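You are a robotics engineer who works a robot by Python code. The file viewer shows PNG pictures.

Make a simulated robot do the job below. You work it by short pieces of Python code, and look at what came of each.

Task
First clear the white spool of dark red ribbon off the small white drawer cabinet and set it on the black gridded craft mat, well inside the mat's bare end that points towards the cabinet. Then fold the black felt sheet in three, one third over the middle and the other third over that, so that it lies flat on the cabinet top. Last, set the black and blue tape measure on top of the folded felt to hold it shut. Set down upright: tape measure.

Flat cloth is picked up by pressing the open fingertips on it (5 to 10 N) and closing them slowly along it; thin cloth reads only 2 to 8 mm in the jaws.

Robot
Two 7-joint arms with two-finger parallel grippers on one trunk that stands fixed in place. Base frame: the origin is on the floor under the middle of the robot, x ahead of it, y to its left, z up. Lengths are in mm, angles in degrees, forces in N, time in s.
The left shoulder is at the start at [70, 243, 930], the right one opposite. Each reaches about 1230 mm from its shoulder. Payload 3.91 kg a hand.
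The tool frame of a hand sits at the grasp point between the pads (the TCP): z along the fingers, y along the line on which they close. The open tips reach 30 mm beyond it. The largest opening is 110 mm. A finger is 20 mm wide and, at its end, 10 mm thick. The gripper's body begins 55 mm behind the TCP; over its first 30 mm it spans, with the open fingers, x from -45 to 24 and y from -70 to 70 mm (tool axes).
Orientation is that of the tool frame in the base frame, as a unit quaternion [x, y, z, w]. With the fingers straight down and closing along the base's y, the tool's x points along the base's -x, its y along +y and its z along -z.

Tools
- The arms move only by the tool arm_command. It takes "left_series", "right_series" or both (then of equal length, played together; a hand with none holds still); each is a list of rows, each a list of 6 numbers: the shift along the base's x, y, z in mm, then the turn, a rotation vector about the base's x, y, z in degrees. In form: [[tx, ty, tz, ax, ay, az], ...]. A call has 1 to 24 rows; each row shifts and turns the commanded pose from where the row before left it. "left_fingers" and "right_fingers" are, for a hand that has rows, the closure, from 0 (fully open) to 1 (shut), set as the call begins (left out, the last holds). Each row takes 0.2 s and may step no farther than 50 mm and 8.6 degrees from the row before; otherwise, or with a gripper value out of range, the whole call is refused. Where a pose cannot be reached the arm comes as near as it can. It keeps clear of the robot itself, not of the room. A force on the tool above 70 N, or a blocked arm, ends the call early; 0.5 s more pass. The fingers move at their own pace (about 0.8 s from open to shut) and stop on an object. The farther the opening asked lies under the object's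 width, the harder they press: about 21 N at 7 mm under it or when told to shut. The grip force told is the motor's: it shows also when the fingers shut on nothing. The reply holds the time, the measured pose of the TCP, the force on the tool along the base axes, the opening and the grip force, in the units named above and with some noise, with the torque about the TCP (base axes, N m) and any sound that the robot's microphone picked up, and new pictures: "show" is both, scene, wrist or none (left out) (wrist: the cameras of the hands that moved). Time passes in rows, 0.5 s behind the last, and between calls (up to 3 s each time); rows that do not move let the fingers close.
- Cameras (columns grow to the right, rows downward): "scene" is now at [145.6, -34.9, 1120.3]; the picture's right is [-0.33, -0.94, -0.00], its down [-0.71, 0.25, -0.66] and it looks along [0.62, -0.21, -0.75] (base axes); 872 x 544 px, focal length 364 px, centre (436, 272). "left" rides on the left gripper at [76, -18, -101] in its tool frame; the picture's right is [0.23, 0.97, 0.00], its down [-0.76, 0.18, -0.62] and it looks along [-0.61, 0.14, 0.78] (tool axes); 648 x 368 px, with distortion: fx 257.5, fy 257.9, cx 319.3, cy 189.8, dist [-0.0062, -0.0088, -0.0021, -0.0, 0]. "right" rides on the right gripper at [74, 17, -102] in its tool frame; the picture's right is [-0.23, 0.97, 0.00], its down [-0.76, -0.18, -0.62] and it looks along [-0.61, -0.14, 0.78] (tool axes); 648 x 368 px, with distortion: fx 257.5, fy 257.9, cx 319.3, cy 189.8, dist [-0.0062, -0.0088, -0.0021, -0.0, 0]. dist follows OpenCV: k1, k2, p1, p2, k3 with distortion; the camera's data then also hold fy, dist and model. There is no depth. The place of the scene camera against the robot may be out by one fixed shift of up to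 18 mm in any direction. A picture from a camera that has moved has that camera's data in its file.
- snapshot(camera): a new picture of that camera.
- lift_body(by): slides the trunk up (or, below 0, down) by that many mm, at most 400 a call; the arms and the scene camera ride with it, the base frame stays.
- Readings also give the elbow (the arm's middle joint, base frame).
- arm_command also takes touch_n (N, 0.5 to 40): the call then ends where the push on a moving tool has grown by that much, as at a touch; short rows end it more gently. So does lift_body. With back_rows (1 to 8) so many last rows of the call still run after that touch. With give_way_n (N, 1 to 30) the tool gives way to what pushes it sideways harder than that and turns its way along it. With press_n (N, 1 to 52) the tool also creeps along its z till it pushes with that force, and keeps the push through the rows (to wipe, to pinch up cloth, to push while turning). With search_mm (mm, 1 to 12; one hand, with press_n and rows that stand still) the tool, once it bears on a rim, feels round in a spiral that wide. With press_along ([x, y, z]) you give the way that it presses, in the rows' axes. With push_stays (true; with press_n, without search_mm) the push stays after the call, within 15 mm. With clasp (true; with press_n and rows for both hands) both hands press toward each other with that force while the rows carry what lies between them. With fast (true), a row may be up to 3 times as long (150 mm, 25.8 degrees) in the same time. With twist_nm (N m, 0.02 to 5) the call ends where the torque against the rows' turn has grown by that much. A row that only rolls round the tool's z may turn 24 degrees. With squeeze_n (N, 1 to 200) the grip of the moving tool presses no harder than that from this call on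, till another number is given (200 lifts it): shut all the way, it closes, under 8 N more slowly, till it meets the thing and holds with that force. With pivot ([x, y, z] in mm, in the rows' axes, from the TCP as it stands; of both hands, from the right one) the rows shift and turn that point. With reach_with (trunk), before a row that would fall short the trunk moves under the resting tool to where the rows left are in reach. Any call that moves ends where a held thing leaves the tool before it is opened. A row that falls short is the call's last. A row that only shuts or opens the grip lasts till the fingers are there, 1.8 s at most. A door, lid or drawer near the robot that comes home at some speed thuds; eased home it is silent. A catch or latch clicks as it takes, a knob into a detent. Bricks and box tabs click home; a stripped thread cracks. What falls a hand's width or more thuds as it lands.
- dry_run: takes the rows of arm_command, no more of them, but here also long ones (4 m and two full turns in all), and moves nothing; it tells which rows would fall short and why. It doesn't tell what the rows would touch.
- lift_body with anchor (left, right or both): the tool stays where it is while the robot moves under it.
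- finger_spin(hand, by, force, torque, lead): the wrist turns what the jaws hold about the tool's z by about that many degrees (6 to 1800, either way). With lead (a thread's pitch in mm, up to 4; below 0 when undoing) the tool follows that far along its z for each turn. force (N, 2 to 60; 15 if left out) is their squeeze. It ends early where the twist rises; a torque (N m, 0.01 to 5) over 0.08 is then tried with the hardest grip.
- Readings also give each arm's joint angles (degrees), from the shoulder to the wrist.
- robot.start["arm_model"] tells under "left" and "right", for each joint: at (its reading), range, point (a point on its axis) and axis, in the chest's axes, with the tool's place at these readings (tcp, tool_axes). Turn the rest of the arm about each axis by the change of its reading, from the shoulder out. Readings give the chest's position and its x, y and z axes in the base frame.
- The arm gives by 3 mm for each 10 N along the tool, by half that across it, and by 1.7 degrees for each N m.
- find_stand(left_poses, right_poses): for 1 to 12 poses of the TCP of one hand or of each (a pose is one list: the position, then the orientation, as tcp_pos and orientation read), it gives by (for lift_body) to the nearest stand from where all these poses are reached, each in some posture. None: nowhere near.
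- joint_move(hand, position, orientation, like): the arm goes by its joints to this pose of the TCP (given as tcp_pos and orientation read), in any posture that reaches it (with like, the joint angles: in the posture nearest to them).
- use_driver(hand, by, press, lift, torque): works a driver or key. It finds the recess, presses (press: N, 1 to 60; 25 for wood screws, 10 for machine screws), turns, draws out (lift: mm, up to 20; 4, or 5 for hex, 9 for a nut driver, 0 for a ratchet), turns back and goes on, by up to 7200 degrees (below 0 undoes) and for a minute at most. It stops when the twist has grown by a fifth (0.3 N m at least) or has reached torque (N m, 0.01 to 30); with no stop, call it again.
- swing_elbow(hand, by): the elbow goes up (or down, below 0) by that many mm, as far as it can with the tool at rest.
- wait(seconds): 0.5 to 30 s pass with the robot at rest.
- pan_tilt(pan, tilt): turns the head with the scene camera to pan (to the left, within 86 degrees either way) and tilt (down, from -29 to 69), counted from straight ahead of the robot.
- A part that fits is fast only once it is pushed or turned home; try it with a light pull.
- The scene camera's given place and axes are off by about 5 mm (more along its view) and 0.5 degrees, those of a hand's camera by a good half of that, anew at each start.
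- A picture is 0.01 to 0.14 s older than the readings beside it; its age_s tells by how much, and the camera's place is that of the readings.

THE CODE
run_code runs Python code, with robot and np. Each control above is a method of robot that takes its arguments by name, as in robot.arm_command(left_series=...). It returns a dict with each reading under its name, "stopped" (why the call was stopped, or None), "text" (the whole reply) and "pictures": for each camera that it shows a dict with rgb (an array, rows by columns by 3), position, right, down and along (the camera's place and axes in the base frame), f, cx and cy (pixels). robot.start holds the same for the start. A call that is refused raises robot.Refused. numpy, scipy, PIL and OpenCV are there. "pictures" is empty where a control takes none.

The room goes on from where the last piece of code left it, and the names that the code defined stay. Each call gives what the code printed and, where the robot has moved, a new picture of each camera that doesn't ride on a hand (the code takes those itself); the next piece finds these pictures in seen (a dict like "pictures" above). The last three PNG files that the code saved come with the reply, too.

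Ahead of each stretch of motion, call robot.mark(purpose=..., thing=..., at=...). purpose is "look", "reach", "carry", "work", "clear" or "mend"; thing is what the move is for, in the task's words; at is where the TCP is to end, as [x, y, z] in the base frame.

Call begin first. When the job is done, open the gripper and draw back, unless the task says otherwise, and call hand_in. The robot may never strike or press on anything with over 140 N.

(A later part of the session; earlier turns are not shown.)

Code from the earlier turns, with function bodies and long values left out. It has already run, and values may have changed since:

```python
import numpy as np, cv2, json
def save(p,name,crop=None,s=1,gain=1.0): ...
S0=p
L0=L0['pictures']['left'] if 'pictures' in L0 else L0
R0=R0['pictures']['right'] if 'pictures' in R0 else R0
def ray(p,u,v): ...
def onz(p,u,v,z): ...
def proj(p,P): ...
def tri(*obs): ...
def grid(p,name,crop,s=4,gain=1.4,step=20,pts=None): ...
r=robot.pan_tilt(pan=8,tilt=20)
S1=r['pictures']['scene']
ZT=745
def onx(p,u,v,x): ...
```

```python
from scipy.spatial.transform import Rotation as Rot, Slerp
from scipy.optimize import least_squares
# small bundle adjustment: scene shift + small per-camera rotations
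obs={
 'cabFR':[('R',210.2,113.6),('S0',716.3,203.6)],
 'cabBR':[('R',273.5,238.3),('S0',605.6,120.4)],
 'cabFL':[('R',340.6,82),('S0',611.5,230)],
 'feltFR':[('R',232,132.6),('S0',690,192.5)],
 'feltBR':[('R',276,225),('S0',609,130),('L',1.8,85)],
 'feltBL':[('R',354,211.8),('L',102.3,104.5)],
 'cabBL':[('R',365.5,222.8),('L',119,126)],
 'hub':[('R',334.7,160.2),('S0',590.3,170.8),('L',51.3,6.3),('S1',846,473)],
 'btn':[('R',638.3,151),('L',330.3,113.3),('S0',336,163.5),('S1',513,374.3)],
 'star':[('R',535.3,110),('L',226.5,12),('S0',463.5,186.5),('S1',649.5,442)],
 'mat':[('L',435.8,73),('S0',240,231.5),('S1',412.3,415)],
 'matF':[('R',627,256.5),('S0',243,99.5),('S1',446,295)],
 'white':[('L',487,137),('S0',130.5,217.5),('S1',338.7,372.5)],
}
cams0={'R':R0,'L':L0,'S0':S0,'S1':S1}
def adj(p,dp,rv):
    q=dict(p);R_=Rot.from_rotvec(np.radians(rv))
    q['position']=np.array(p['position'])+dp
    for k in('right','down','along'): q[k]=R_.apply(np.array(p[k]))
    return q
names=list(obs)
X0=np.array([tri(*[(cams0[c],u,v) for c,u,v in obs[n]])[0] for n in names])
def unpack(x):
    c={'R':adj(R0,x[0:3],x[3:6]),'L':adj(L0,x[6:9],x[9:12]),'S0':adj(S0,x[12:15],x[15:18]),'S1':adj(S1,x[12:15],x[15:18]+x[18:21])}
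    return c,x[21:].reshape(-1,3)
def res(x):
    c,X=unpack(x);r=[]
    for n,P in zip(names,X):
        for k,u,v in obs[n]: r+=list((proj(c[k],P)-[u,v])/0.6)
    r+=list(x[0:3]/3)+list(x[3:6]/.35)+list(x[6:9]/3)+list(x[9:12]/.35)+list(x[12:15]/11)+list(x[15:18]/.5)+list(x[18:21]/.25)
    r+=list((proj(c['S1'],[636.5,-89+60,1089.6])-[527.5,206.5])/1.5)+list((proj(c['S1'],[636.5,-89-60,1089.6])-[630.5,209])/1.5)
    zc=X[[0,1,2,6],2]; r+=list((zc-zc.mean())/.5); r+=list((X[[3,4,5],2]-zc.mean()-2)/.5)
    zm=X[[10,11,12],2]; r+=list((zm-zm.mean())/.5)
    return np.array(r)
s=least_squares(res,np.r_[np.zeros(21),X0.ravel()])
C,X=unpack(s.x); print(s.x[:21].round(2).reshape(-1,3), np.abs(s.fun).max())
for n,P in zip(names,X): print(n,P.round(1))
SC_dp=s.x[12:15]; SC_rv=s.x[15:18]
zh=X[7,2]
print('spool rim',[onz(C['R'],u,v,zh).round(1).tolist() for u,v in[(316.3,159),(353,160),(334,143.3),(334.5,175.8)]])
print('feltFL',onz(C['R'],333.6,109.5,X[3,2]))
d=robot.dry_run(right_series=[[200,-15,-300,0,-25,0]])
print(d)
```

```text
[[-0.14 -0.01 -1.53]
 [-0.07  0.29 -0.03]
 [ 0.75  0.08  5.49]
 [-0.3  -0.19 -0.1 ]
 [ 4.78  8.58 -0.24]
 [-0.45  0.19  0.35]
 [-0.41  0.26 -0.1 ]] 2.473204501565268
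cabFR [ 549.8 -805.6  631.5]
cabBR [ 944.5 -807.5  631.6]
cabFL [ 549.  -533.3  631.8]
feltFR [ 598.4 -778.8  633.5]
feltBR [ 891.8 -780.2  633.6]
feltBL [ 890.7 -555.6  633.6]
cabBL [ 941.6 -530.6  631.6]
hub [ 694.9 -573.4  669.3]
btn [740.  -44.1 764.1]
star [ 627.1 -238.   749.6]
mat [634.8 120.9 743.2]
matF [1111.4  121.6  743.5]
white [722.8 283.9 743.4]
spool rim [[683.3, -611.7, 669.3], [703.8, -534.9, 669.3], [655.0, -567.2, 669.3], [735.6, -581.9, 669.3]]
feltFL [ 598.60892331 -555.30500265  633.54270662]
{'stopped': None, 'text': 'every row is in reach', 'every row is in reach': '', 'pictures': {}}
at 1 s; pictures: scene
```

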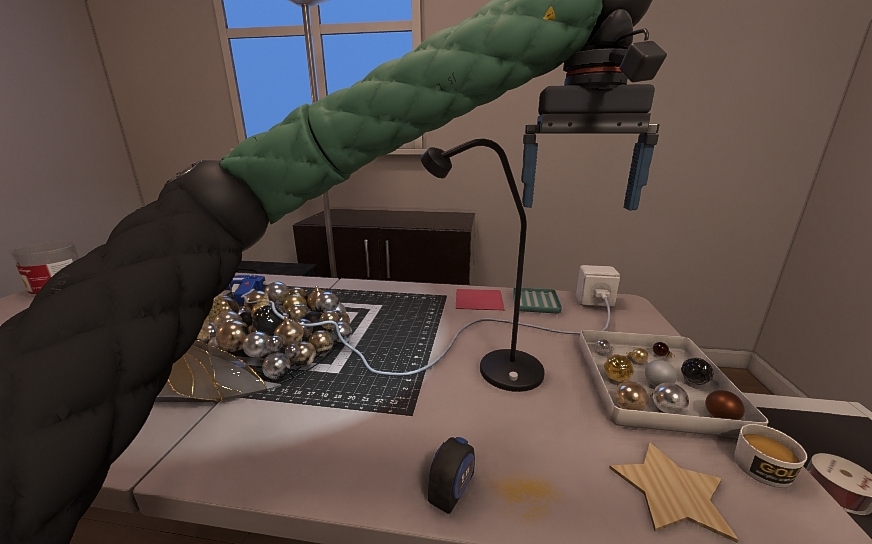

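```python
AM=robot.start['arm_model']
CH=np.array(robot.start['chest position']); CA=np.array(robot.start['chest axes']).T
def fk(side,q,ch=None):
    m=AM[side]; ch=CH if ch is None else ch
    Rr=np.eye(3);t=np.zeros(3);pts=[]
    for i in range(7):
        p=np.array(m['point'][i]);a=np.array(m['axis'][i]);a=a/np.linalg.norm(a)
        pts.append(Rr@p+t)
        Ri=Rot.from_rotvec(a*np.radians(q[i]-m['at'][i])).as_matrix()
        t=Rr@(p-Ri@p)+t; Rr=Rr@Ri
    tcp=Rr@np.array(m['tcp'])+t; A=Rr@np.array(m['tool_axes']).T
    return CA@tcp+ch, CA@A, np.array([CA@p+ch for p in pts])
print(fk('right',AM['right']['at']))
DOWN=Rot.from_quat([0,1,0,0])
def ori(pitch=0,yaw=0,roll=0):
    # pitch>0: fingers point forward (+x after yaw); yaw about base z; roll about tool z
    return Rot.from_euler('z',yaw,degrees=True)*Rot.from_euler('y',-pitch,degrees=True)*DOWN*Rot.from_euler('z',roll,degrees=True)
def ik(side,P,R_,q0,w=0.02,ch=None):
    lo,hi=np.array(AM[side]['range']).T
    def f(q):
        t,A,_=fk(side,q,ch)
        e=Rot.from_matrix(A@R_.as_matrix().T).as_rotvec()
        return np.r_[t-P,np.degrees(e)*3,(q-q0)*w]
    s=least_squares(f,np.clip(q0,lo+.01,hi-.01),bounds=(lo,hi))
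    return s.x,np.linalg.norm(s.fun[:6])
def segd(a,b,p):
    t=np.clip((p-a)@(b-a)/((b-a)@(b-a)),0,1);return np.linalg.norm(a+t*(b-a)-p)
LAMP=[(np.array([778,-42,z]),6) for z in range(780,1050,20)]+[(np.array(p),8) for p in[(785,-20,1100),(790,0,1146),(795,30,1165),(800,70,1155)]]+[(np.array([800,108,1135]),32),(np.array([775,105,1135]),32)]
def lampclear(side,q):
    t,A,pts=fk(side,q)
    segs=[(pts[1],pts[3],70),(pts[3],pts[5],55),(pts[5],t-A[:,2]*70,50),(t-A[:,2]*80-A[:,1]*40,t-A[:,2]*80+A[:,1]*40,40),(t,t,42)]
    return min(segd(a,b+1e-3,p)-r-rr for a,b,r in segs for p,rr in LAMP)
q=np.array(AM['right']['at'])
def test(path,q,side='right',n=4):
    for (P0,R0_),(P1,R1_) in zip(path[:-1],path[1:]):
        sl=Slerp([0,1],Rot.concatenate([R0_,R1_])); mc=1e9
        for t in np.linspace(0,1,n+1)[1:]:
            q,e=ik(side,np.array(P0)*(1-t)+np.array(P1)*t,sl(t),q); mc=min(mc,lampclear(side,q))
        print(P1,q.round(),'err',round(e,1),'elbow',fk(side,q)[2][3].round(),'lamp',round(mc))
    return q
path=[((475,-555,1047),ori()),((660,-573,760),ori(25)),((695,-573,660),ori(25)),((660,-573,860),ori(25)),((610,-250,870),ori(25)),((620,0,870),ori(25)),((700,170,850),ori(25)),((866,205,810),ori(25)),((866,205,770),ori(25))]
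q2=test(path,q)
print('fold')
path=[((695,-573,660),ori(25)),((615,-667,660),ori(0)),((700,-667,760),ori(-20)),((800,-667,660),ori(-45)),((875,-667,660),ori(0)),((875,-667,660),ori(-20)),((790,-667,760),ori(10)),((700,-667,670),ori(45))]
q3=test([((475,-555,1047),ori())]+path,q)
```

```text
(array([ 465.88072, -551.70778, 1053.04599]), array([[-9.99987570e-01,  4.53770000e-04,  5.79935000e-03],
       [ 5.50780000e-04,  1.00002674e+00, -2.70294000e-03],
       [-5.79949000e-03, -2.70207000e-03, -1.00001443e+00]]), array([[  69.68198, -156.4199 ,  930.15305],
       [  69.66673, -243.0211 ,  930.10665],
       [  40.86931, -390.06566,  992.32093],
       [   7.90603, -733.99966, 1151.38233],
       [ 161.61319, -695.70394, 1193.87787],
       [ 464.79198, -551.1673 , 1243.06775],
       [ 465.1124 , -551.34744, 1188.06132]]))
(660, -573, 760) [-13. 102.   5. 117.  83. -56.  34.] err 0.0 elbow [ 132. -771. 1036.] lamp 468
(695, -573, 660) [-35. 109.  12. 112.  79. -41.  40.] err 0.0 elbow [ 207. -750. 1063.] lamp 461
(660, -573, 860) [ -5. 104.   7. 116.  91. -63.  30.] err 0.0 elbow [ 119. -766. 1064.] lamp 461
(610, -250, 870) [-26. 134.  30. 134.  90. -51.  75.] err 0.0 elbow [ 273. -616. 1267.] lamp 217
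(620, 0, 870) [-66. 147.  79. 127.  82. -79.  94.] err 8.8 elbow [ 505. -507. 1116.] lamp 114
(700, 170, 850) [-66. 147.  74. 121.  78. -47.  90.] err 138.7 elbow [ 506. -508. 1113.] lamp 82
(866, 205, 810) [-66. 147.  66. 110.  75. -32.  82.] err 213.4 elbow [ 507. -509. 1109.] lamp -30
(866, 205, 770) [-66. 147.  63. 111.  74. -30.  84.] err 222.9 elbow [ 507. -510. 1107.] lamp -33
fold
(695, -573, 660) [-35. 110.  12. 112.  79. -41.  40.] err 0.0 elbow [ 208. -750. 1064.] lamp 461
(615, -667, 660) [-25. 106.   4. 105.  99. -66.  17.] err 0.0 elbow [ 167. -762. 1051.] lamp 486
(700, -667, 760) [-42. 124.  17.  86. 122. -84.   6.] err 0.0 elbow [ 305. -685. 1136.] lamp 541
(800, -667, 660) [-66. 147.   6.  59. 147. -92. -12.] err 24.4 elbow [ 501. -535. 1082.] lamp 488
(875, -667, 660) [-60. 142.   9.  66. 147. -55. -10.] err 0.0 elbow [ 459. -574. 1112.] lamp 488
(875, -667, 660) [-66. 147.   7.  56. 151. -74. -13.] err 12.6 elbow [ 501. -534. 1082.] lamp 487
(790, -667, 760) [-38. 138.  -3.  87. 143. -43.  -6.] err 0.0 elbow [ 345. -606. 1225.] lamp 511
(700, -667, 670) [-31. 132. -20. 109. 136.  13.  -7.] err 0.0 elbow [ 281. -652. 1216.] lamp 540
at 1 s; pictures: none, as the robot has not moved
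```

```python
def scan(side,P,R_,n=60,ch=None):
    lo,hi=np.array(AM[side]['range']).T; rng=np.random.default_rng(0); out=[]
    for i in range(n):
        q,e=ik(side,np.array(P,float),R_,rng.uniform(lo,hi),w=0.002,ch=ch)
        if e<1: out.append(q)
    out.sort(key=lambda q:fk(side,q,ch)[2][3][2])
    return out
for P,R_ in [((866,205,770),ori(25)),((620,0,870),ori(25))]:
    print(P)
    for q in scan('right',P,R_,40): print(q.round(),fk('right',q)[2][3].round(),round(lampclear('right',q)))
def rel(path):
    rows=[]
    for (P0,A),(P1,B) in zip(path[:-1],path[1:]):
        rows.append(list(np.array(P1,float)-np.array(P0,float))+list(np.degrees((B*A.inv()).as_rotvec())))
    return [[float(x) for x in r] for r in rows]
path=[((475,-555,1047),ori()),((660,-573,760),ori(25)),((695,-573,660),ori(25)),((660,-573,860),ori(25)),((610,-250,870),ori(25)),((620,0,870),ori(25)),((700,170,850),ori(25)),((866,205,810),ori(25)),((866,205,770),ori(25))]
lp=[[-150,550,0,0,0,0]]+[[0]*6]*7
print(robot.dry_run(right_series=rel(path),left_series=lp)['text'])
```

```text
(866, 205, 770)
[  49.  -23.  -23.   80.  -10. -111.   27.] [463. -18. 632.] 129
[  52.  -18.  -30.   80.   -1. -112.   34.] [490. -62. 639.] 117
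[  53.  -16.  -32.   80.    3. -112.   37.] [500. -79. 645.] 109
[  71.    1.  -62.   80.   41. -101.   62.] [ 588. -222.  772.] 36
[ 74.   2. -66.  80.  45. -99.  65.] [ 594. -233.  793.] 32
[ 84.   6. -81.  80.  59. -90.  72.] [ 609. -260.  882.] 20
[  85.    6.  -82.   80. -120.   89. -108.] [ 610. -260.  887.] 19
[ 93.   6. -92.  80.  69. -82.  76.] [ 611. -264.  953.] 18
[ 101.    5. -103.   80. -102.   74. -102.] [ 604. -255. 1021.] 23
[ 102.    5. -105.   80.   79.  -73.   79.] [ 603. -253. 1029.] 24
[ 105.    4. -110.   80.  -97.   69. -101.] [ 596. -243. 1059.] 28
[ 108.    3. -114.   80.  -93.   65. -100.] [ 590. -234. 1083.] 33
[ 113.    0. -121.   80.   93.  -59.   80.] [ 576. -212. 1122.] 44
[ 116.   -2. -126.   80.  -81.   55. -101.] [ 563. -192. 1150.] 53
[ 120.   -5. -132.   80.  -75.   50. -102.] [ 546. -167. 1177.] 49
[ 129.  -15. -147.   80.  128.  -37.   69.] [ 493.  -82. 1229.] 43
(620, 0, 870)
[  77.   26.  -62.  126.   65. -115.   85.] [ 559. -455.  834.] 116
[  77.   26.  -62.  126.   65. -115.   85.] [ 559. -455.  834.] 116
[  77.   26.  -62.  126.   65. -115.   85.] [ 559. -455.  834.] 116
[  77.   26.  -62.  126.   65. -115.   85.] [ 559. -455.  834.] 116
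[  77.   26.  -62.  126.   65. -115.   85.] [ 559. -455.  834.] 116
[  77.   26.  -62.  126. -114.  115.  -95.] [ 559. -455.  834.] 116
[  90.   31.  -76.  126. -107.  103.  -90.] [ 553. -489.  937.] 116
[  91.   31.  -77.  126. -107.  102.  -89.] [ 552. -491.  943.] 116
[100.  32. -87. 126.  77. -94.  93.] [ 539. -500. 1016.] 116
[111.  32. -98. 126.  81. -84.  95.] [ 518. -497. 1098.] 116
[ 127.   28. -115.  126.  -92.   68.  -84.] [ 473. -464. 1217.] 116
[ 130.   26. -118.  126.  -91.   65.  -84.] [ 461. -453. 1241.] 116
[ 131.   26. -119.  126.  -91.   64.  -84.] [ 460. -451. 1244.] 116
[ 145.   16. -134.  126.   98.  -47.   95.] [ 393. -369. 1347.] 116
[ 157.    2. -147.  126.  114.  -27.   86.] [ 310. -241. 1416.] 116
every row is in reach
at 1 s; pictures: scene
```

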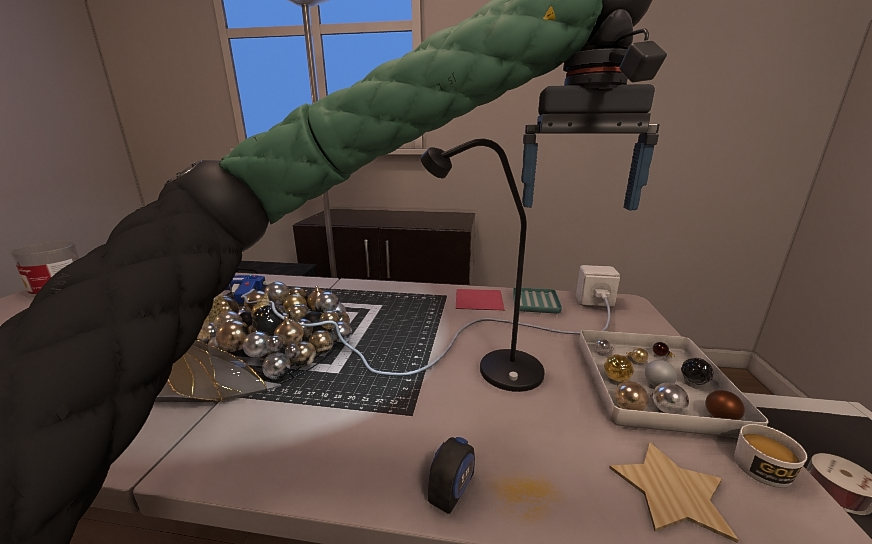

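```python
from scipy.interpolate import PchipInterpolator
CMD={'right':(np.array([474.7,-555.4,1046.7]),ori()),'left':(np.array([636.4,-88.9,1119.5]),ori())}
def plan(side,wps,n=None,v=40,w=7,ease=True):
    P=[CMD[side][0]]+[np.array(p,float) for p,_ in wps]; Rs=[CMD[side][1]]+[r for _,r in wps]
    seg=[max(np.linalg.norm(b-a)/v,np.degrees((B*A.inv()).magnitude())/w,1e-3) for a,b,A,B in zip(P[:-1],P[1:],Rs[:-1],Rs[1:])]
    s=np.r_[0,np.cumsum(seg)]
    if n is None: n=int(np.ceil(s[-1]))+(2 if ease else 0)
    wts=np.ones(n)
    if ease and n>=4: wts[0]=wts[-1]=.35; wts[1]=wts[-2]=.75
    u=np.r_[0,np.cumsum(wts)]/wts.sum()*s[-1]; u[-1]=s[-1]
    pp=PchipInterpolator(s,np.array(P))(u); rr=Slerp(s,Rot.concatenate(Rs))(u)
    return [(pp[i],rr[i]) for i in range(n+1)]
LAST={}
def report(r,side='right'):
    q=Rot.from_quat(r[side+'_orientation'])
    print(side,'t',r['clock'],'stop',r['stopped'],'tcp',r[side+'_tcp_pos'],'cmd',CMD[side][0].round(1),'rot err',np.degrees((q*CMD[side][1].inv()).as_rotvec()).round(1),'F',r[side+'_force'],'gap',r[side+'_finger_gap'],'grip',r[side+'_grasp_force'],'\n  q',r[side+'_joint angles'],'elbow',r[side+'_elbow'],'chest',r['chest position'])
    ks=[k for k in r if k not in robot.start]
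    for k in ks: print('  ',k,r[k])
def run(right=None,left=None,**kw):
    a={}
    if right is not None: a['right_series']=rel(right)
    if left is not None: a['left_series']=rel(left)
    r=robot.arm_command(**a,**kw)
    for side,p in(('right',right),('left',left)):
        if p is None: continue
        CMD[side]=p[-1]
        if r['stopped'] or 'press_n' in kw: CMD[side]=(np.array(r[side+'_tcp_pos'],float),p[-1][1] if not r['stopped'] else Rot.from_quat(r[side+'_orientation']))
        report(r,side)
    LAST['r']=r
    return r
for q in scan('right',(848,210,778),ori(35),25): print(q.round(),fk('right',q)[2][3].round(),round(lampclear('right',q)))
pr=plan('right',[((625,-573,775),ori(35))],n=16)
pl=plan('left',[((560,120,1120),ori()),((460,470,1110),ori())],n=16)
print(np.abs(rel(pl)).max(0), robot.dry_run(right_series=rel(pr),left_series=rel(pl))['text'])
robot.mark(purpose='reach',thing='white spool of dark red ribbon',at=[690,-573,667])
r=run(pr,pl,show='both')
R1=r['pictures']['right']
grid(R1,'r.png',(0,0,648,368),2,pts=[X[7],X[3],X[4],X[5]],step=40)
```

```text
[  45.  -23.  -26.   87.  -16. -105.   26.] [439. -17. 604.] 143
[  46.  -21.  -28.   87.  -14. -106.   28.] [448. -30. 605.] 143
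[  48.  -17.  -33.   87.   -7. -107.   34.] [472. -66. 613.] 142
[  64.   -1.  -56.   87. -157.  103. -122.] [ 563. -201.  709.] 74
[  70.    2.  -64.   87.   33. -100.   65.] [ 584. -233.  760.] 59
[ 75.   4. -70.  87.  38. -97.  70.] [ 595. -250.  798.] 52
[  83.    7.  -81.   87. -132.   90. -103.] [ 608. -269.  872.] 43
[ 101.    6. -104.   87. -114.   74.  -93.] [ 603. -263. 1027.] 46
[ 108.    4. -112.   87. -107.   67.  -90.] [ 590. -244. 1083.] 55
[ 120.   -3. -128.   87.   86.  -52.   93.] [ 548. -183. 1178.] 71
[ 120.   -3. -129.   87.  -94.   52.  -87.] [ 547. -181. 1180.] 71
[ 125.   -8. -136.   87.  -86.   44.  -87.] [ 520. -141. 1215.] 67
[ 132.  -17. -147.   87.  108.  -33.   89.] [ 470.  -68. 1251.] 71
[14.75032744 40.04546371  1.71691406  0.          0.          0.        ] every row is in reach
right t 6.0 stop None tcp [622.9, -571.1, 775.9] cmd [ 625. -573.  775.] rot err [ 0.1  0.1 -0.1] F [-0.3, -0.6, -1.0] gap 110.0 grip 0.2 
  q [27.2, 100.7, -32.7, 124.7, 74.0, -50.8, 38.1] elbow [59.9, -778.5, 1014.9] chest [3.3, -0.5, 928.9]
   left joints allow a turn about the tool's z of [30.0, -300.0]
   right joints allow a turn about the tool's z of [130.0, -340.0]
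left t 6.0 stop None tcp [459.5, 473.0, 1110.0] cmd [ 460.  470. 1110.] rot err [0.1 0.1 0. ] F [-0.8, 0.5, 0.1] gap 110.0 grip 0.0 
  q [169.2, 77.3, -129.1, 120.2, -56.4, 115.5, -135.1] elbow [122.2, 764.4, 1070.7] chest [3.3, -0.5, 928.9]
   left joints allow a turn about the tool's z of [30.0, -300.0]
   right joints allow a turn about the tool's z of [130.0, -340.0]
at 6 s; pictures: scene, r.png
```

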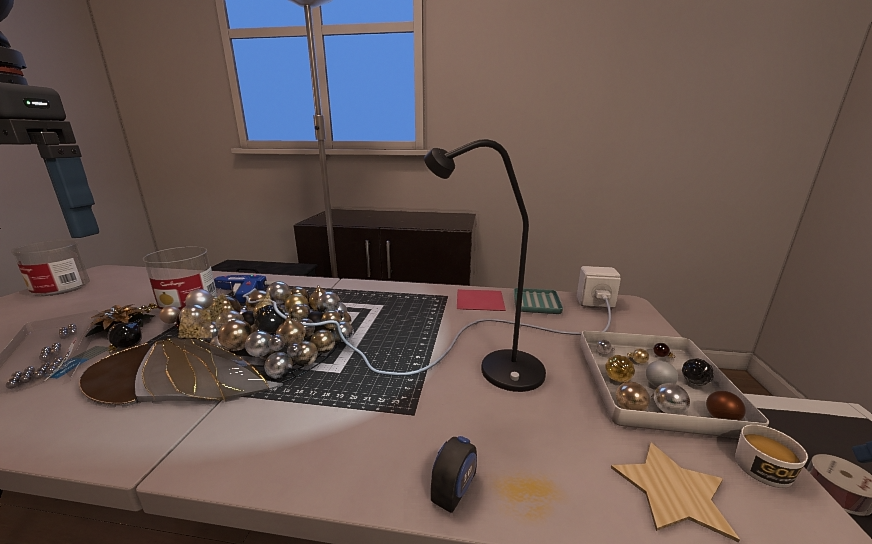

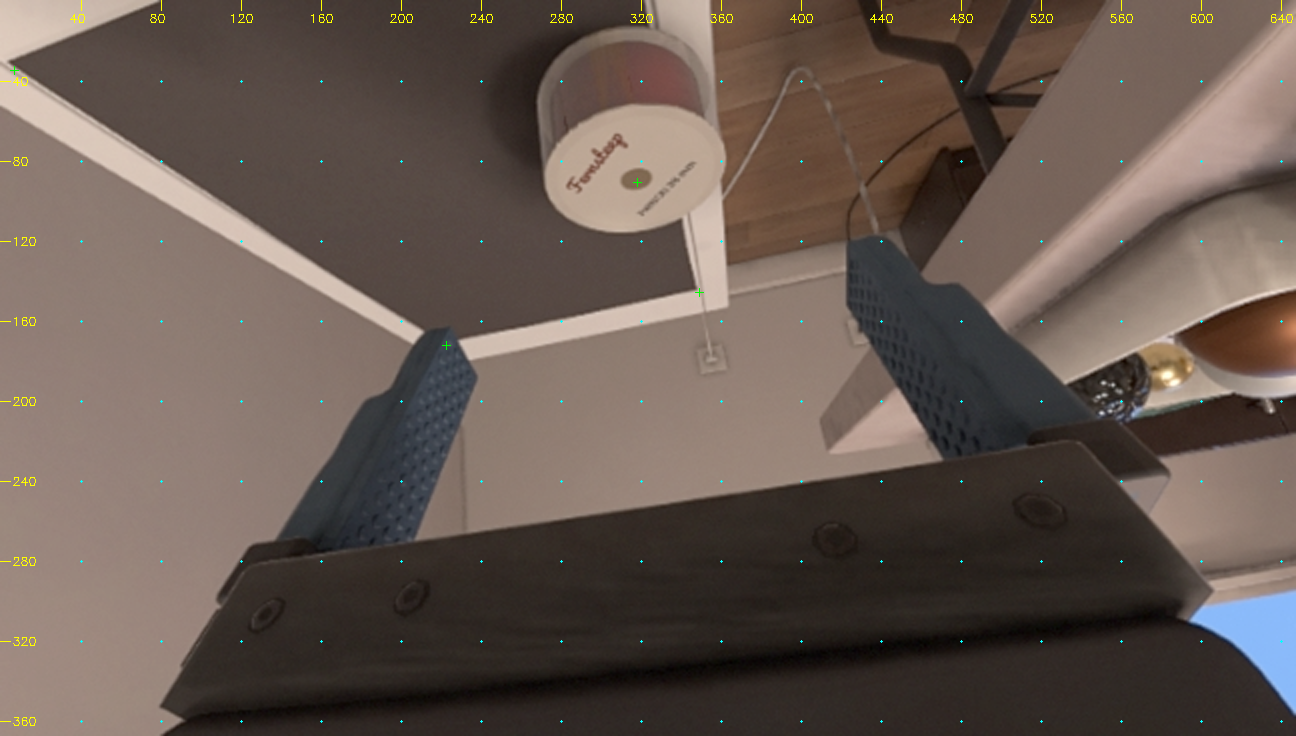

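```python
print('hub',tri((R0,334.7,160.2),(R1,317.2,88.8)))
print('feltFR',tri((R0,232,132.6),(R1,4,30.5)))
print('feltBL',tri((R0,354,211.8),(R1,347.8,143.7)))
print('cabBL',tri((R0,365.5,222.8),(R1,363.8,152.5)))
for z in (630,633,636): print(z,onz(R1,318,13,z).round(1))
grid(R1,'r.png',(250,0,390,170),6,step=10)
```

```text
hub (array([ 707. , -574.6,  657.5]), [0.7, 0.7])
feltFR (array([ 600.4, -781.3,  630.1]), [3.1, 3.1])
feltBL (array([ 908.9, -556.6,  620.8]), [0.5, 0.5])
cabBL (array([ 961.3, -530.2,  619.9]), [0.5, 0.5])
630 [ 655.8 -560.7  630. ]
633 [ 653.4 -560.6  633. ]
636 [ 651.  -560.6  636. ]
at 6 s; pictures: r.png
```

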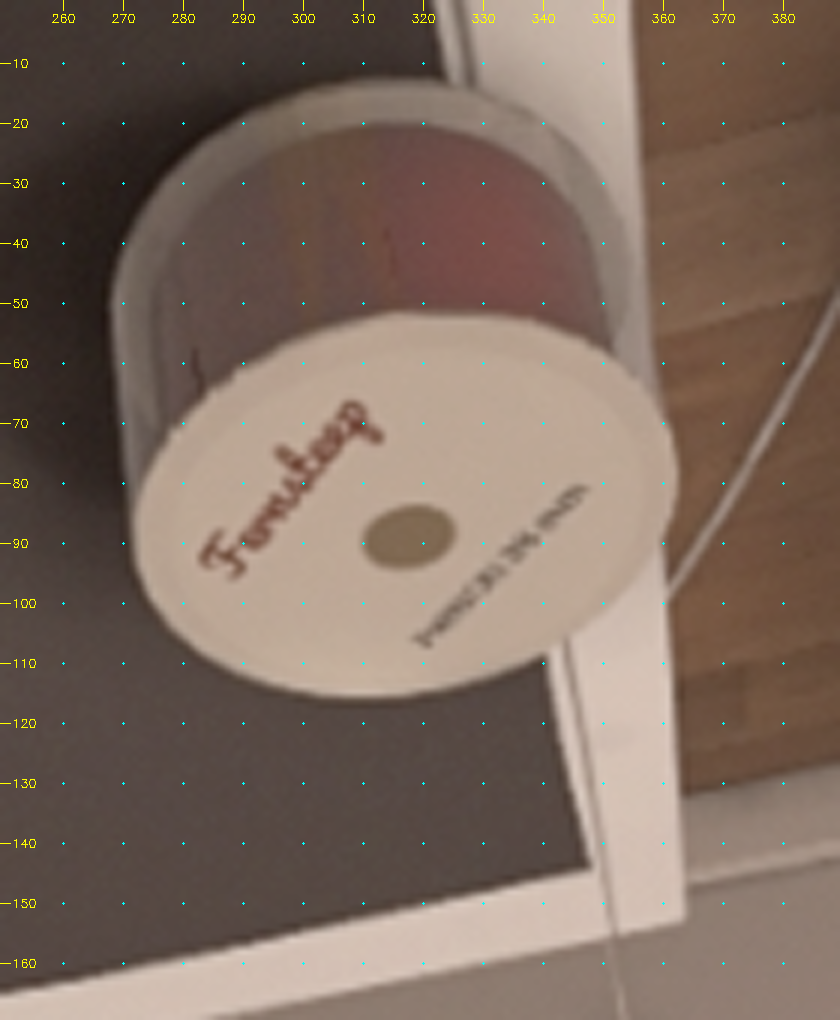

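```python
PIC={'R':(R0,'right'),'L':(L0,'left'),'S0':(S0,'scene'),'S1':(S1,'scene'),'R1':(R1,'right')}
obs['hub'].append(('R1',317.6,89)); obs['feltFR'].append(('R1',4,30.5)); obs['feltBL'].append(('R1',347.8,144.3)); obs['cabBL'].append(('R1',363.7,152.5))
obs['feltFL']=[('R',333.6,109.5)]
def adjc(p,m,dp=np.zeros(3),drv=np.zeros(3)):
    B=np.array([p['right'],p['down'],p['along']]).T
    return adj(p,B@m[:3]+dp,B@m[3:6]+drv)
MOUNT={}
def ba(extra=None,verbose=True):
    global C,XP,MOUNT
    names=list(obs); pk=list(PIC)
    X0=[]
    for n in names:
        o=[(PIC[c][0],u,v) for c,u,v in obs[n]]
        X0.append(XP[n] if n in XP else (tri(*o)[0] if len(o)>1 else onz(*o[0],630)))
    def un(x):
        M={'right':x[0:6],'left':x[6:12],'scene':x[12:18]}; sh=x[18:21]; e=x[21:21+6*len(pk)].reshape(-1,6)
        c={k:adjc(PIC[k][0],M[PIC[k][1]],e[i,:3]+(sh if PIC[k][1]=='scene' else 0),e[i,3:]) for i,k in enumerate(pk)}
        return M,sh,e,c,dict(zip(names,x[21+6*len(pk):].reshape(-1,3)))
    def res(x):
        M,sh,e,c,Xd=un(x);r=[]
        for n in names:
            for k,u,v in obs[n]: r+=list((proj(c[k],Xd[n])-[u,v])/0.6)
        for s_,a,b in(('right',2,.25),('left',2,.25),('scene',4,.4)): r+=list(M[s_][:3]/a)+list(M[s_][3:]/b)
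        r+=list(sh/9)+list((e[:,:3]/.7).ravel())+list((e[:,3:]/.1).ravel())
        r+=list((proj(c['S1'],[636.5,-89+60,1089.6])-[527.5,206.5])/1.5)+list((proj(c['S1'],[636.5,-89-60,1089.6])-[630.5,209])/1.5)
        zc=np.array([Xd[n][2] for n in names if n.startswith('cab')]); r+=list((zc-zc.mean())/.5)
        r+=[(Xd[n][2]-zc.mean()-2)/.5 for n in names if n.startswith('felt')]
        zm=np.array([Xd[n][2] for n in('mat','matF','white')]); r+=list((zm-zm.mean())/.5)
        if extra: r+=list(extra(Xd,c,zc.mean(),zm.mean()))
        return np.array(r)
    s=least_squares(res,np.r_[np.zeros(21+6*len(pk)),np.ravel(X0)],loss='soft_l1',f_scale=2)
    M,sh,e,C,XP=un(s.x); MOUNT=dict(M); MOUNT['sh']=sh
    if verbose:
        print({k:v.round(2).tolist() for k,v in MOUNT.items()},'maxres',np.abs(s.fun).max().round(1))
        for n in names: print(n,XP[n].round(1))
XP={}
ba()
def cal(p,kind): return adjc(p,MOUNT[kind],MOUNT['sh'] if kind=='scene' else np.zeros(3))
zh=XP['hub'][2]
print([np.linalg.norm(onz(C['R1'],u,v,zh)-XP['hub']).round(1) for u,v in[(271.5,88),(362.3,79),(322,51.5),(310,115.7)]])
for z in (624,628,632): print(z,[np.linalg.norm((onz(C['R1'],u,v,z)-XP['hub'])[:2]).round(1) for u,v in[(314,12.3),(268,50),(280,26)]])
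```

```text
{'right': [0.12, -1.66, 2.27, 0.24, 0.02, 0.1], 'left': [0.09, 3.88, -2.64, -0.16, -0.12, 0.02], 'scene': [-3.21, 0.12, -3.05, -0.24, -0.09, -0.47], 'sh': [4.86, 5.37, -1.99]} maxres 2.7
cabFR [ 550.5 -806.4  625.1]
cabBR [ 947.5 -808.4  625.2]
cabFL [ 550.2 -532.7  625.5]
feltFR [ 598.8 -779.5  627.2]
feltBR [ 894.4 -780.9  627.2]
feltBL [ 893.8 -555.6  627.1]
cabBL [ 944.9 -530.3  625.1]
hub [ 696.3 -572.7  664.8]
btn [741.5 -41.7 762.5]
star [ 628. -236.  747.]
mat [635.8 124.2 742.2]
matF [1115.4  125.   742.4]
white [724.9 288.5 742.4]
feltFL [ 600.1 -554.2  627.2]
[np.float64(40.2), np.float64(39.6), np.float64(40.3), np.float64(40.5)]
624 [np.float64(39.0), np.float64(40.2), np.float64(39.4)]
628 [np.float64(42.2), np.float64(40.7), np.float64(41.9)]
632 [np.float64(45.3), np.float64(41.5), np.float64(44.6)]
at 6 s; pictures: none, as the robot has not moved
```

```python
robot.mark(purpose='reach',thing='white spool of dark red ribbon',at=[691,-573,663])
p=plan('right',[((692,-574,663),ori(35))],v=25)
r=run(p,show='wrist')
R2=r['pictures']['right']
grid(R2,'r.png',(0,0,648,368),2,pts=[XP['hub']],step=40)
if not r['stopped'] and np.linalg.norm(r['right_force'])<3:
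    r=run([CMD['right']]*2,right_fingers=1.0,squeeze_n=15,show='wrist')
    grid(r['pictures']['right'],'r2.png',(0,0,648,368),2,pts=[XP['hub']],step=40)
```

```text
right t 8.0 stop None tcp [689.2, -571.2, 665.4] cmd [ 692. -574.  663.] rot err [ 0.1  0.1 -0.1] F [-0.3, -0.1, 0.2] gap 110.0 grip 0.1 
  q [23.9, 85.2, -32.9, 116.4, 62.0, -54.1, 36.7] elbow [123.7, -780.0, 882.1] chest [4.9, -0.1, 930.3]
   right joints allow a turn about the tool's z of [300.0, -210.0]
right t 9.6 stop None tcp [688.8, -571.4, 666.8] cmd [ 692. -574.  663.] rot err [-0.1  0.1 -0.1] F [0.2, 0.3, 1.0] gap 78.1 grip 13.6 
  q [23.9, 85.2, -32.9, 116.3, 61.9, -54.1, 36.6] elbow [123.7, -780.0, 882.1] chest [4.6, 0.2, 930.3]
   left_mean force [0.04, -0.07, -0.06]
   right_mean force [0.19, 0.03, 0.5]
   right joints allow a turn about the tool's z of [300.0, -210.0]
at 10 s; pictures: scene, r.png, r2.png
```

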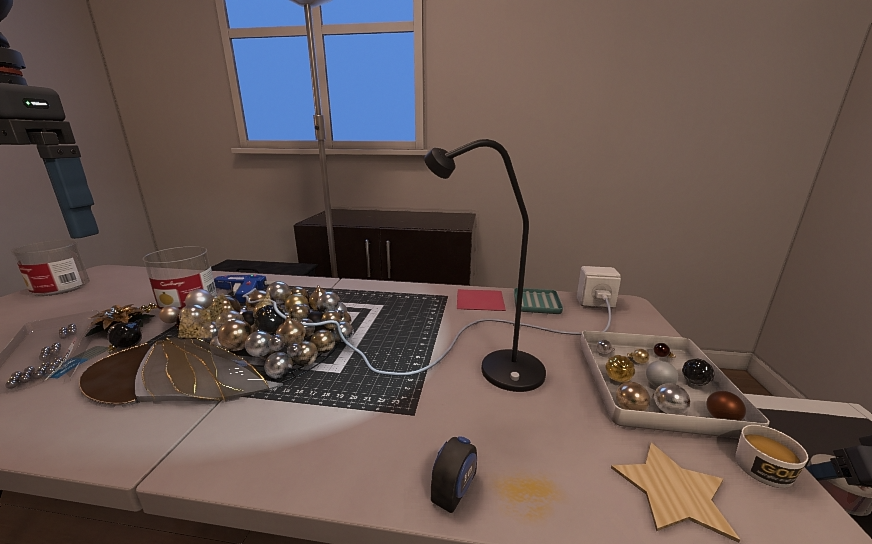

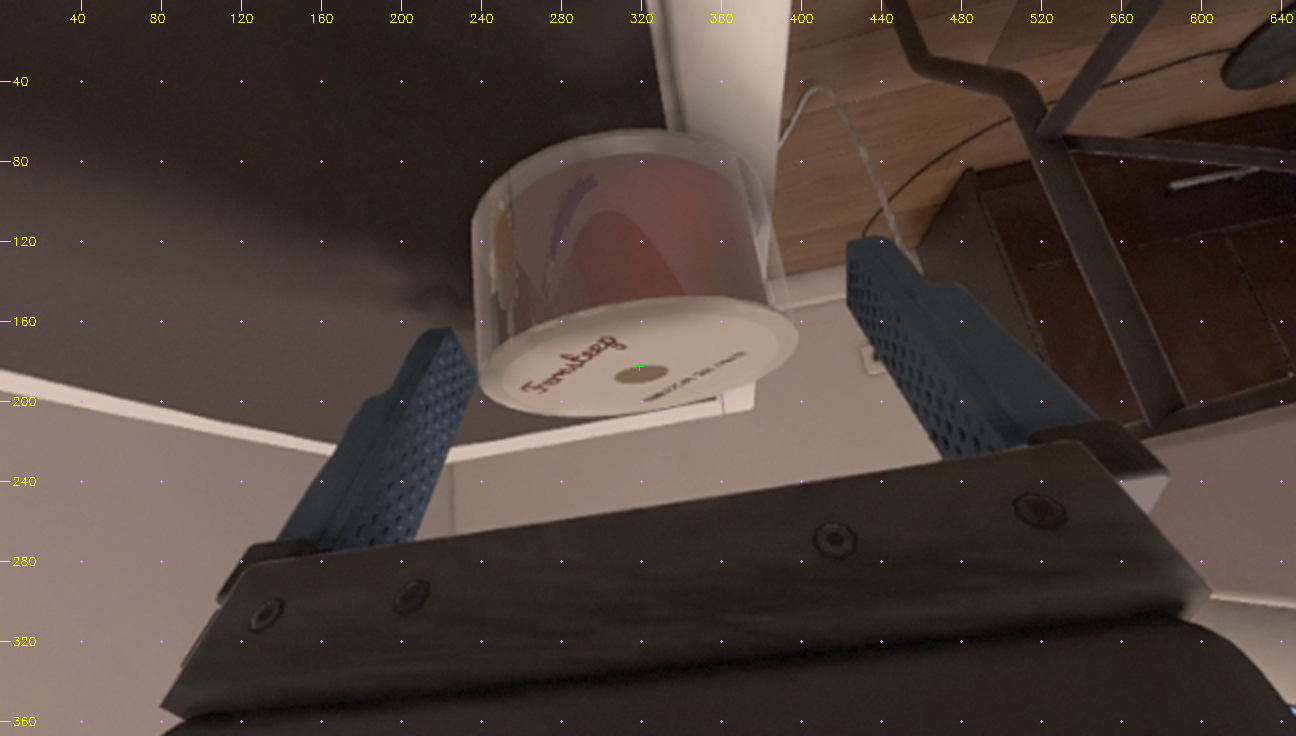

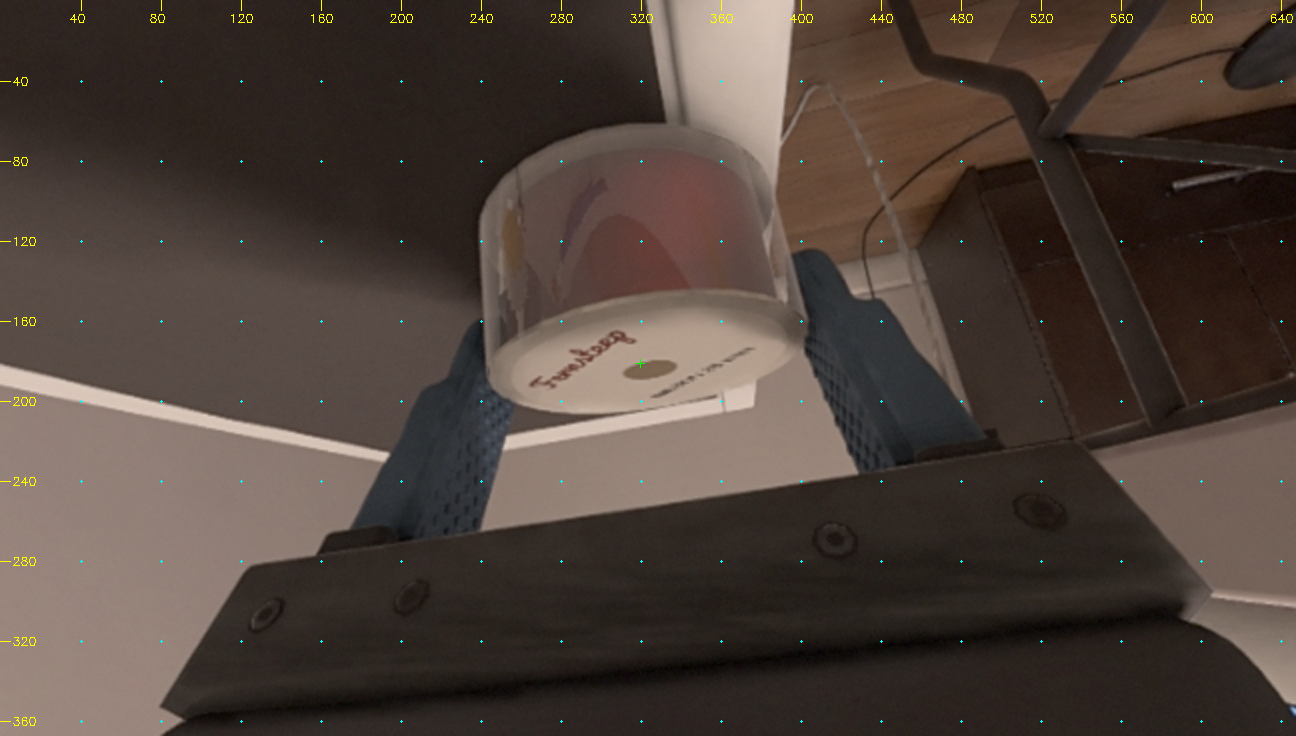

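```python
def sync(side='right'):
    CMD[side]=(np.array(LAST['r'][side+'_tcp_pos'],float),CMD[side][1])
sync()
G_SP=CMD['right'][0].copy()
p=plan('right',[((686,-573,730),ori(35)),((650,-555,850),ori(35)),((610,-430,900),ori(35)),((600,-130,900),ori(35))],v=42)
print(len(p)-1,np.linalg.norm(np.array(rel(p))[:,:3],axis=1).max(),robot.dry_run(right_series=rel(p))['text'])
robot.mark(purpose='carry',thing='white spool of dark red ribbon',at=[843,210,783])
r=run(p,show='wrist')
R3=r['pictures']['right']
save(R3,'r.png',None,2,1.2)
```

```text
18 44.540282020301156 every row is in reach
right t 14.3 stop None tcp [602.6, -128.3, 896.7] cmd [ 600. -130.  900.] rot err [-0.1  0.1 -0.1] F [-0.8, 1.0, 0.0] gap 78.1 grip 13.7 
  q [87.1, 46.7, -68.3, 137.2, 66.9, -102.9, 83.0] elbow [465.3, -611.6, 920.7] chest [5.3, 3.9, 926.4]
   right joints allow a turn about the tool's z of [90.0, -260.0]
at 14 s; pictures: scene, r.png
```

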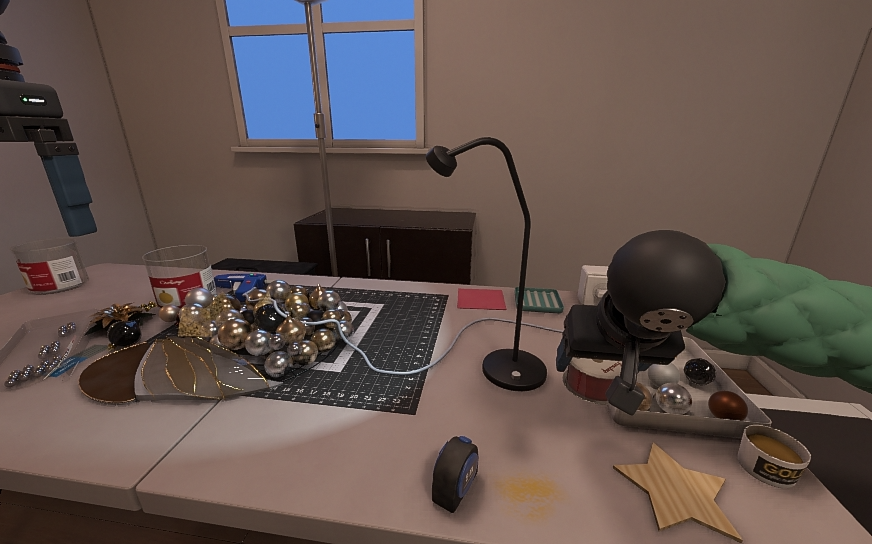

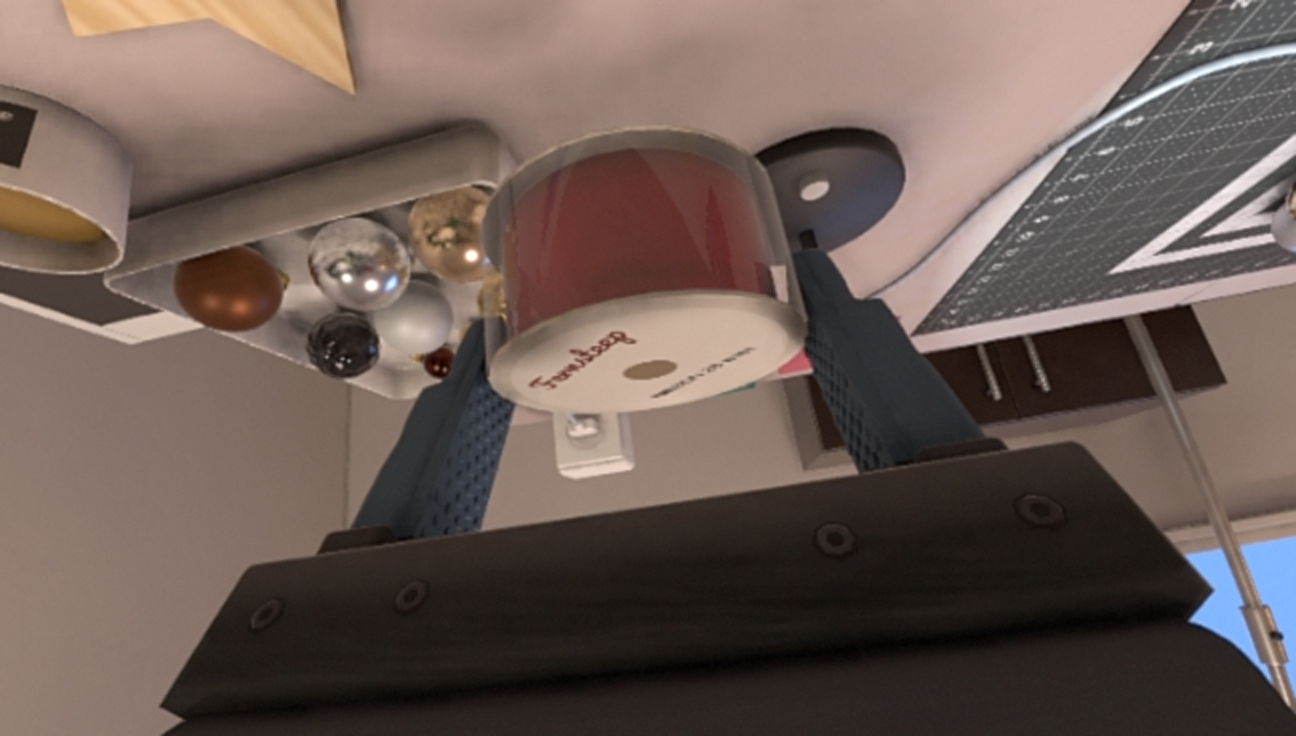

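```python
sync()
q=np.array(r['right_joint angles'])
print(fk('right',q)[0],r['right_tcp_pos'])
wp=[((620,40,900),ori(35)),((690,180,880),ori(35)),((790,212,850),ori(35)),((843,212,815),ori(35)),((843,212,783),ori(35))]
test([CMD['right']]+wp,q)
grid(LAST['r']['pictures']['right'],'r.png',(400,0,648,200),4)
S2=seen['scene']
grid(cal(S2,'scene'),'a.png',(290,270,470,430),6,pts=[(850+40*np.cos(a),212+40*np.sin(a),742) for a in np.arange(0,6.28,.4)]+[(850,212,742)])
```

```text
[ 596.50699699 -131.22327449  903.50669311] [602.6, -128.3, 896.7]
(620, 40, 900) [  89.   25.  -74.  126.   63. -108.   92.] err 0.0 elbow [ 574. -442.  935.] lamp 119
(690, 180, 880) [  90.   11.  -78.  108.   58. -104.   89.] err 0.0 elbow [ 608. -310.  935.] lamp 124
(790, 212, 850) [ 89.   7. -81.  94.  54. -95.  81.] err 0.0 elbow [ 611. -277.  925.] lamp 71
(843, 212, 815) [ 87.   7. -82.  87.  52. -90.  77.] err 0.0 elbow [ 611. -269.  908.] lamp 45
(843, 212, 783) [ 85.   7. -83.  87.  51. -89.  78.] err 0.0 elbow [ 610. -271.  891.] lamp 45
at 14 s; pictures: r.png, a.png
```

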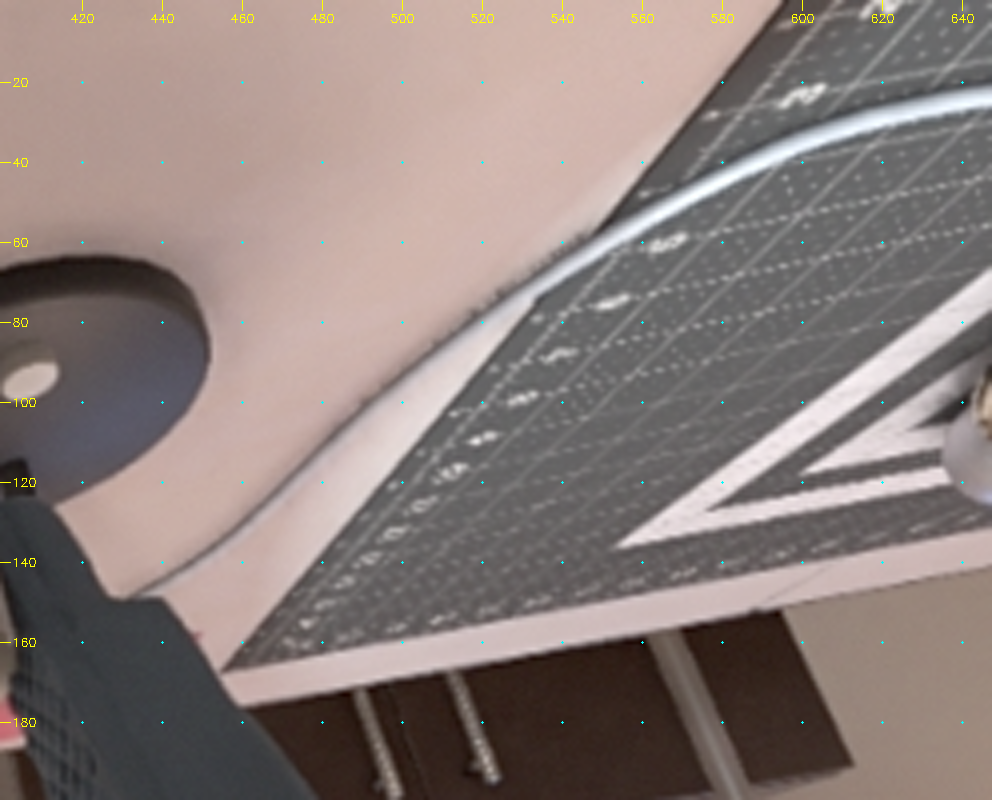

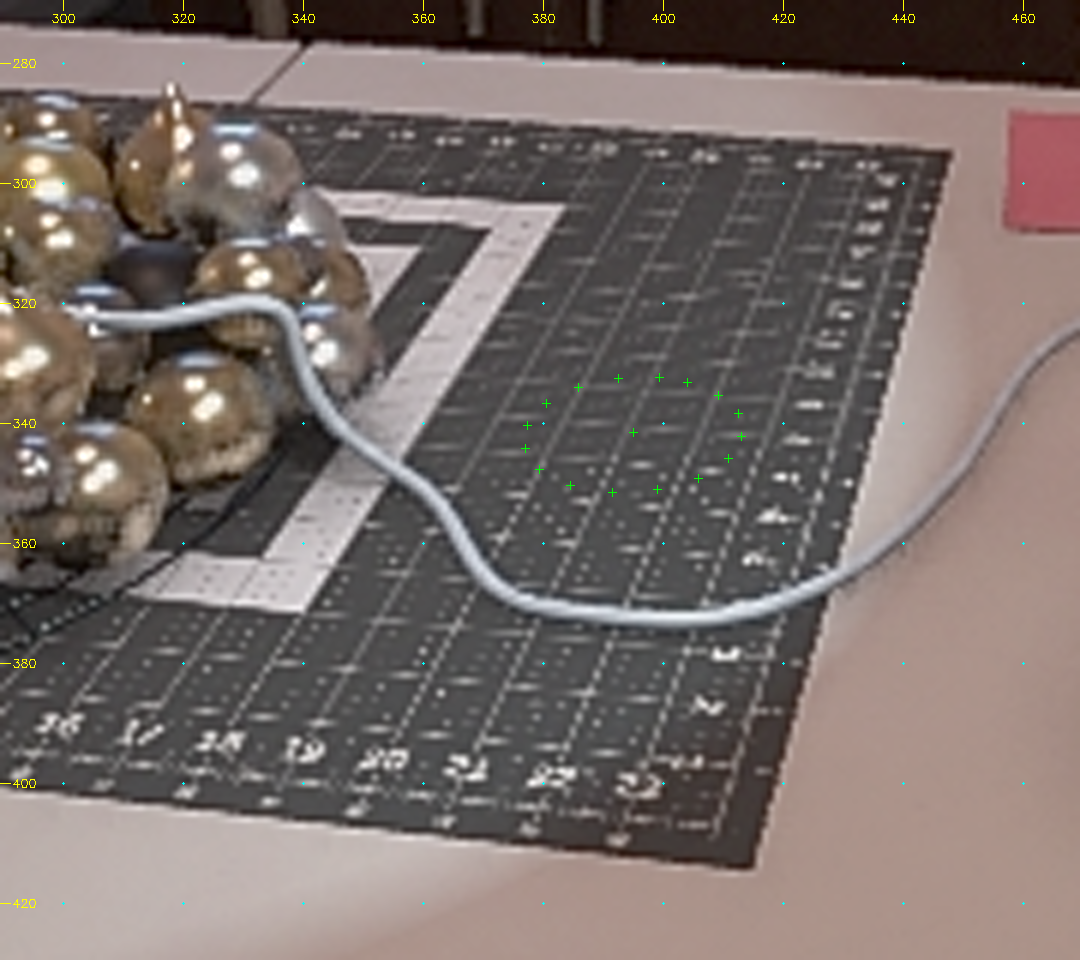

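```python
cl=np.array([(385,158),(398,143),(410,135),(425,130.5),(440,131),(450,135),(456,141),(459,150),(460,158),(463,166),(470,172),(480,178),(490,185),(500,187.5),(520,185.5)])
tt=np.linspace(0,len(cl)-1,300); cl2=np.c_[np.interp(tt,range(len(cl)),cl[:,0]),np.interp(tt,range(len(cl)),cl[:,1])]
S2c=cal(S2,'scene')
for uv in [(430,364.5),(415,371),(400,372.5),(385,371),(375,368.5),(368,361),(363,353),(356,347.5),(346,341),(340,333),(336,321)]:
    best=min(((tri((S2c,*uv),(C['L'],*c))) for c in cl2),key=lambda t:t[1][0]); print(uv,best)
```

```text
(430, 364.5) (array([759.6, 119.5, 754.3]), [0.0, 0.0])
(415, 371) (array([742.6, 145.8, 748.6]), [0.1, 0.1])
(400, 372.5) (array([734.8, 173.1, 747.6]), [0.1, 0.1])
(385, 371) (array([735.5, 202.6, 747.2]), [0.1, 0.1])
(375, 368.5) (array([744.9, 225.6, 743.9]), [0.1, 0.1])
(368, 361) (array([763. , 245.3, 746.6]), [0.1, 0.1])
(363, 353) (array([785.8, 263.5, 748.9]), [0.1, 0.1])
(356, 347.5) (array([799.7, 283.2, 751.1]), [0.1, 0.1])
(346, 341) (array([806.4, 307.2, 760.8]), [0.2, 0.2])
(340, 333) (array([805.8, 318.3, 779. ]), [0.3, 0.3])
(336, 321) (array([793.5, 318.9, 814.1]), [0.0, 0.0])
at 14 s; pictures: none, as the robot has not moved
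```

```python
wp=[((615,40,905),ori(35)),((685,180,900),ori(35)),((790,211,860),ori(35)),((841,211,805),ori(35))]
p=plan('right',wp,v=36)
print(len(p)-1,robot.dry_run(right_series=rel(p))['text'])
robot.mark(purpose='carry',thing='white spool of dark red ribbon',at=[843,211,782])
r=run(p,show='wrist')
save(r['pictures']['right'],'r.png',None,2,1.2)
print(lampclear('right',np.array(r['right_joint angles'])))
```

```text
17 every row is in reach
right t 18.3 stop None tcp [839.6, 208.4, 803.2] cmd [841. 211. 805.] rot err [-0.1  0.1 -0. ] F [0.4, 0.6, -0.4] gap 78.1 grip 13.5 
  q [91.6, 8.2, -88.2, 89.4, 56.6, -86.5, 81.8] elbow [610.7, -281.5, 947.8] chest [7.2, 3.9, 932.2]
   right joints allow a turn about the tool's z of [140.0, -260.0]
48.31752325568232
at 18 s; pictures: scene, r.png
```

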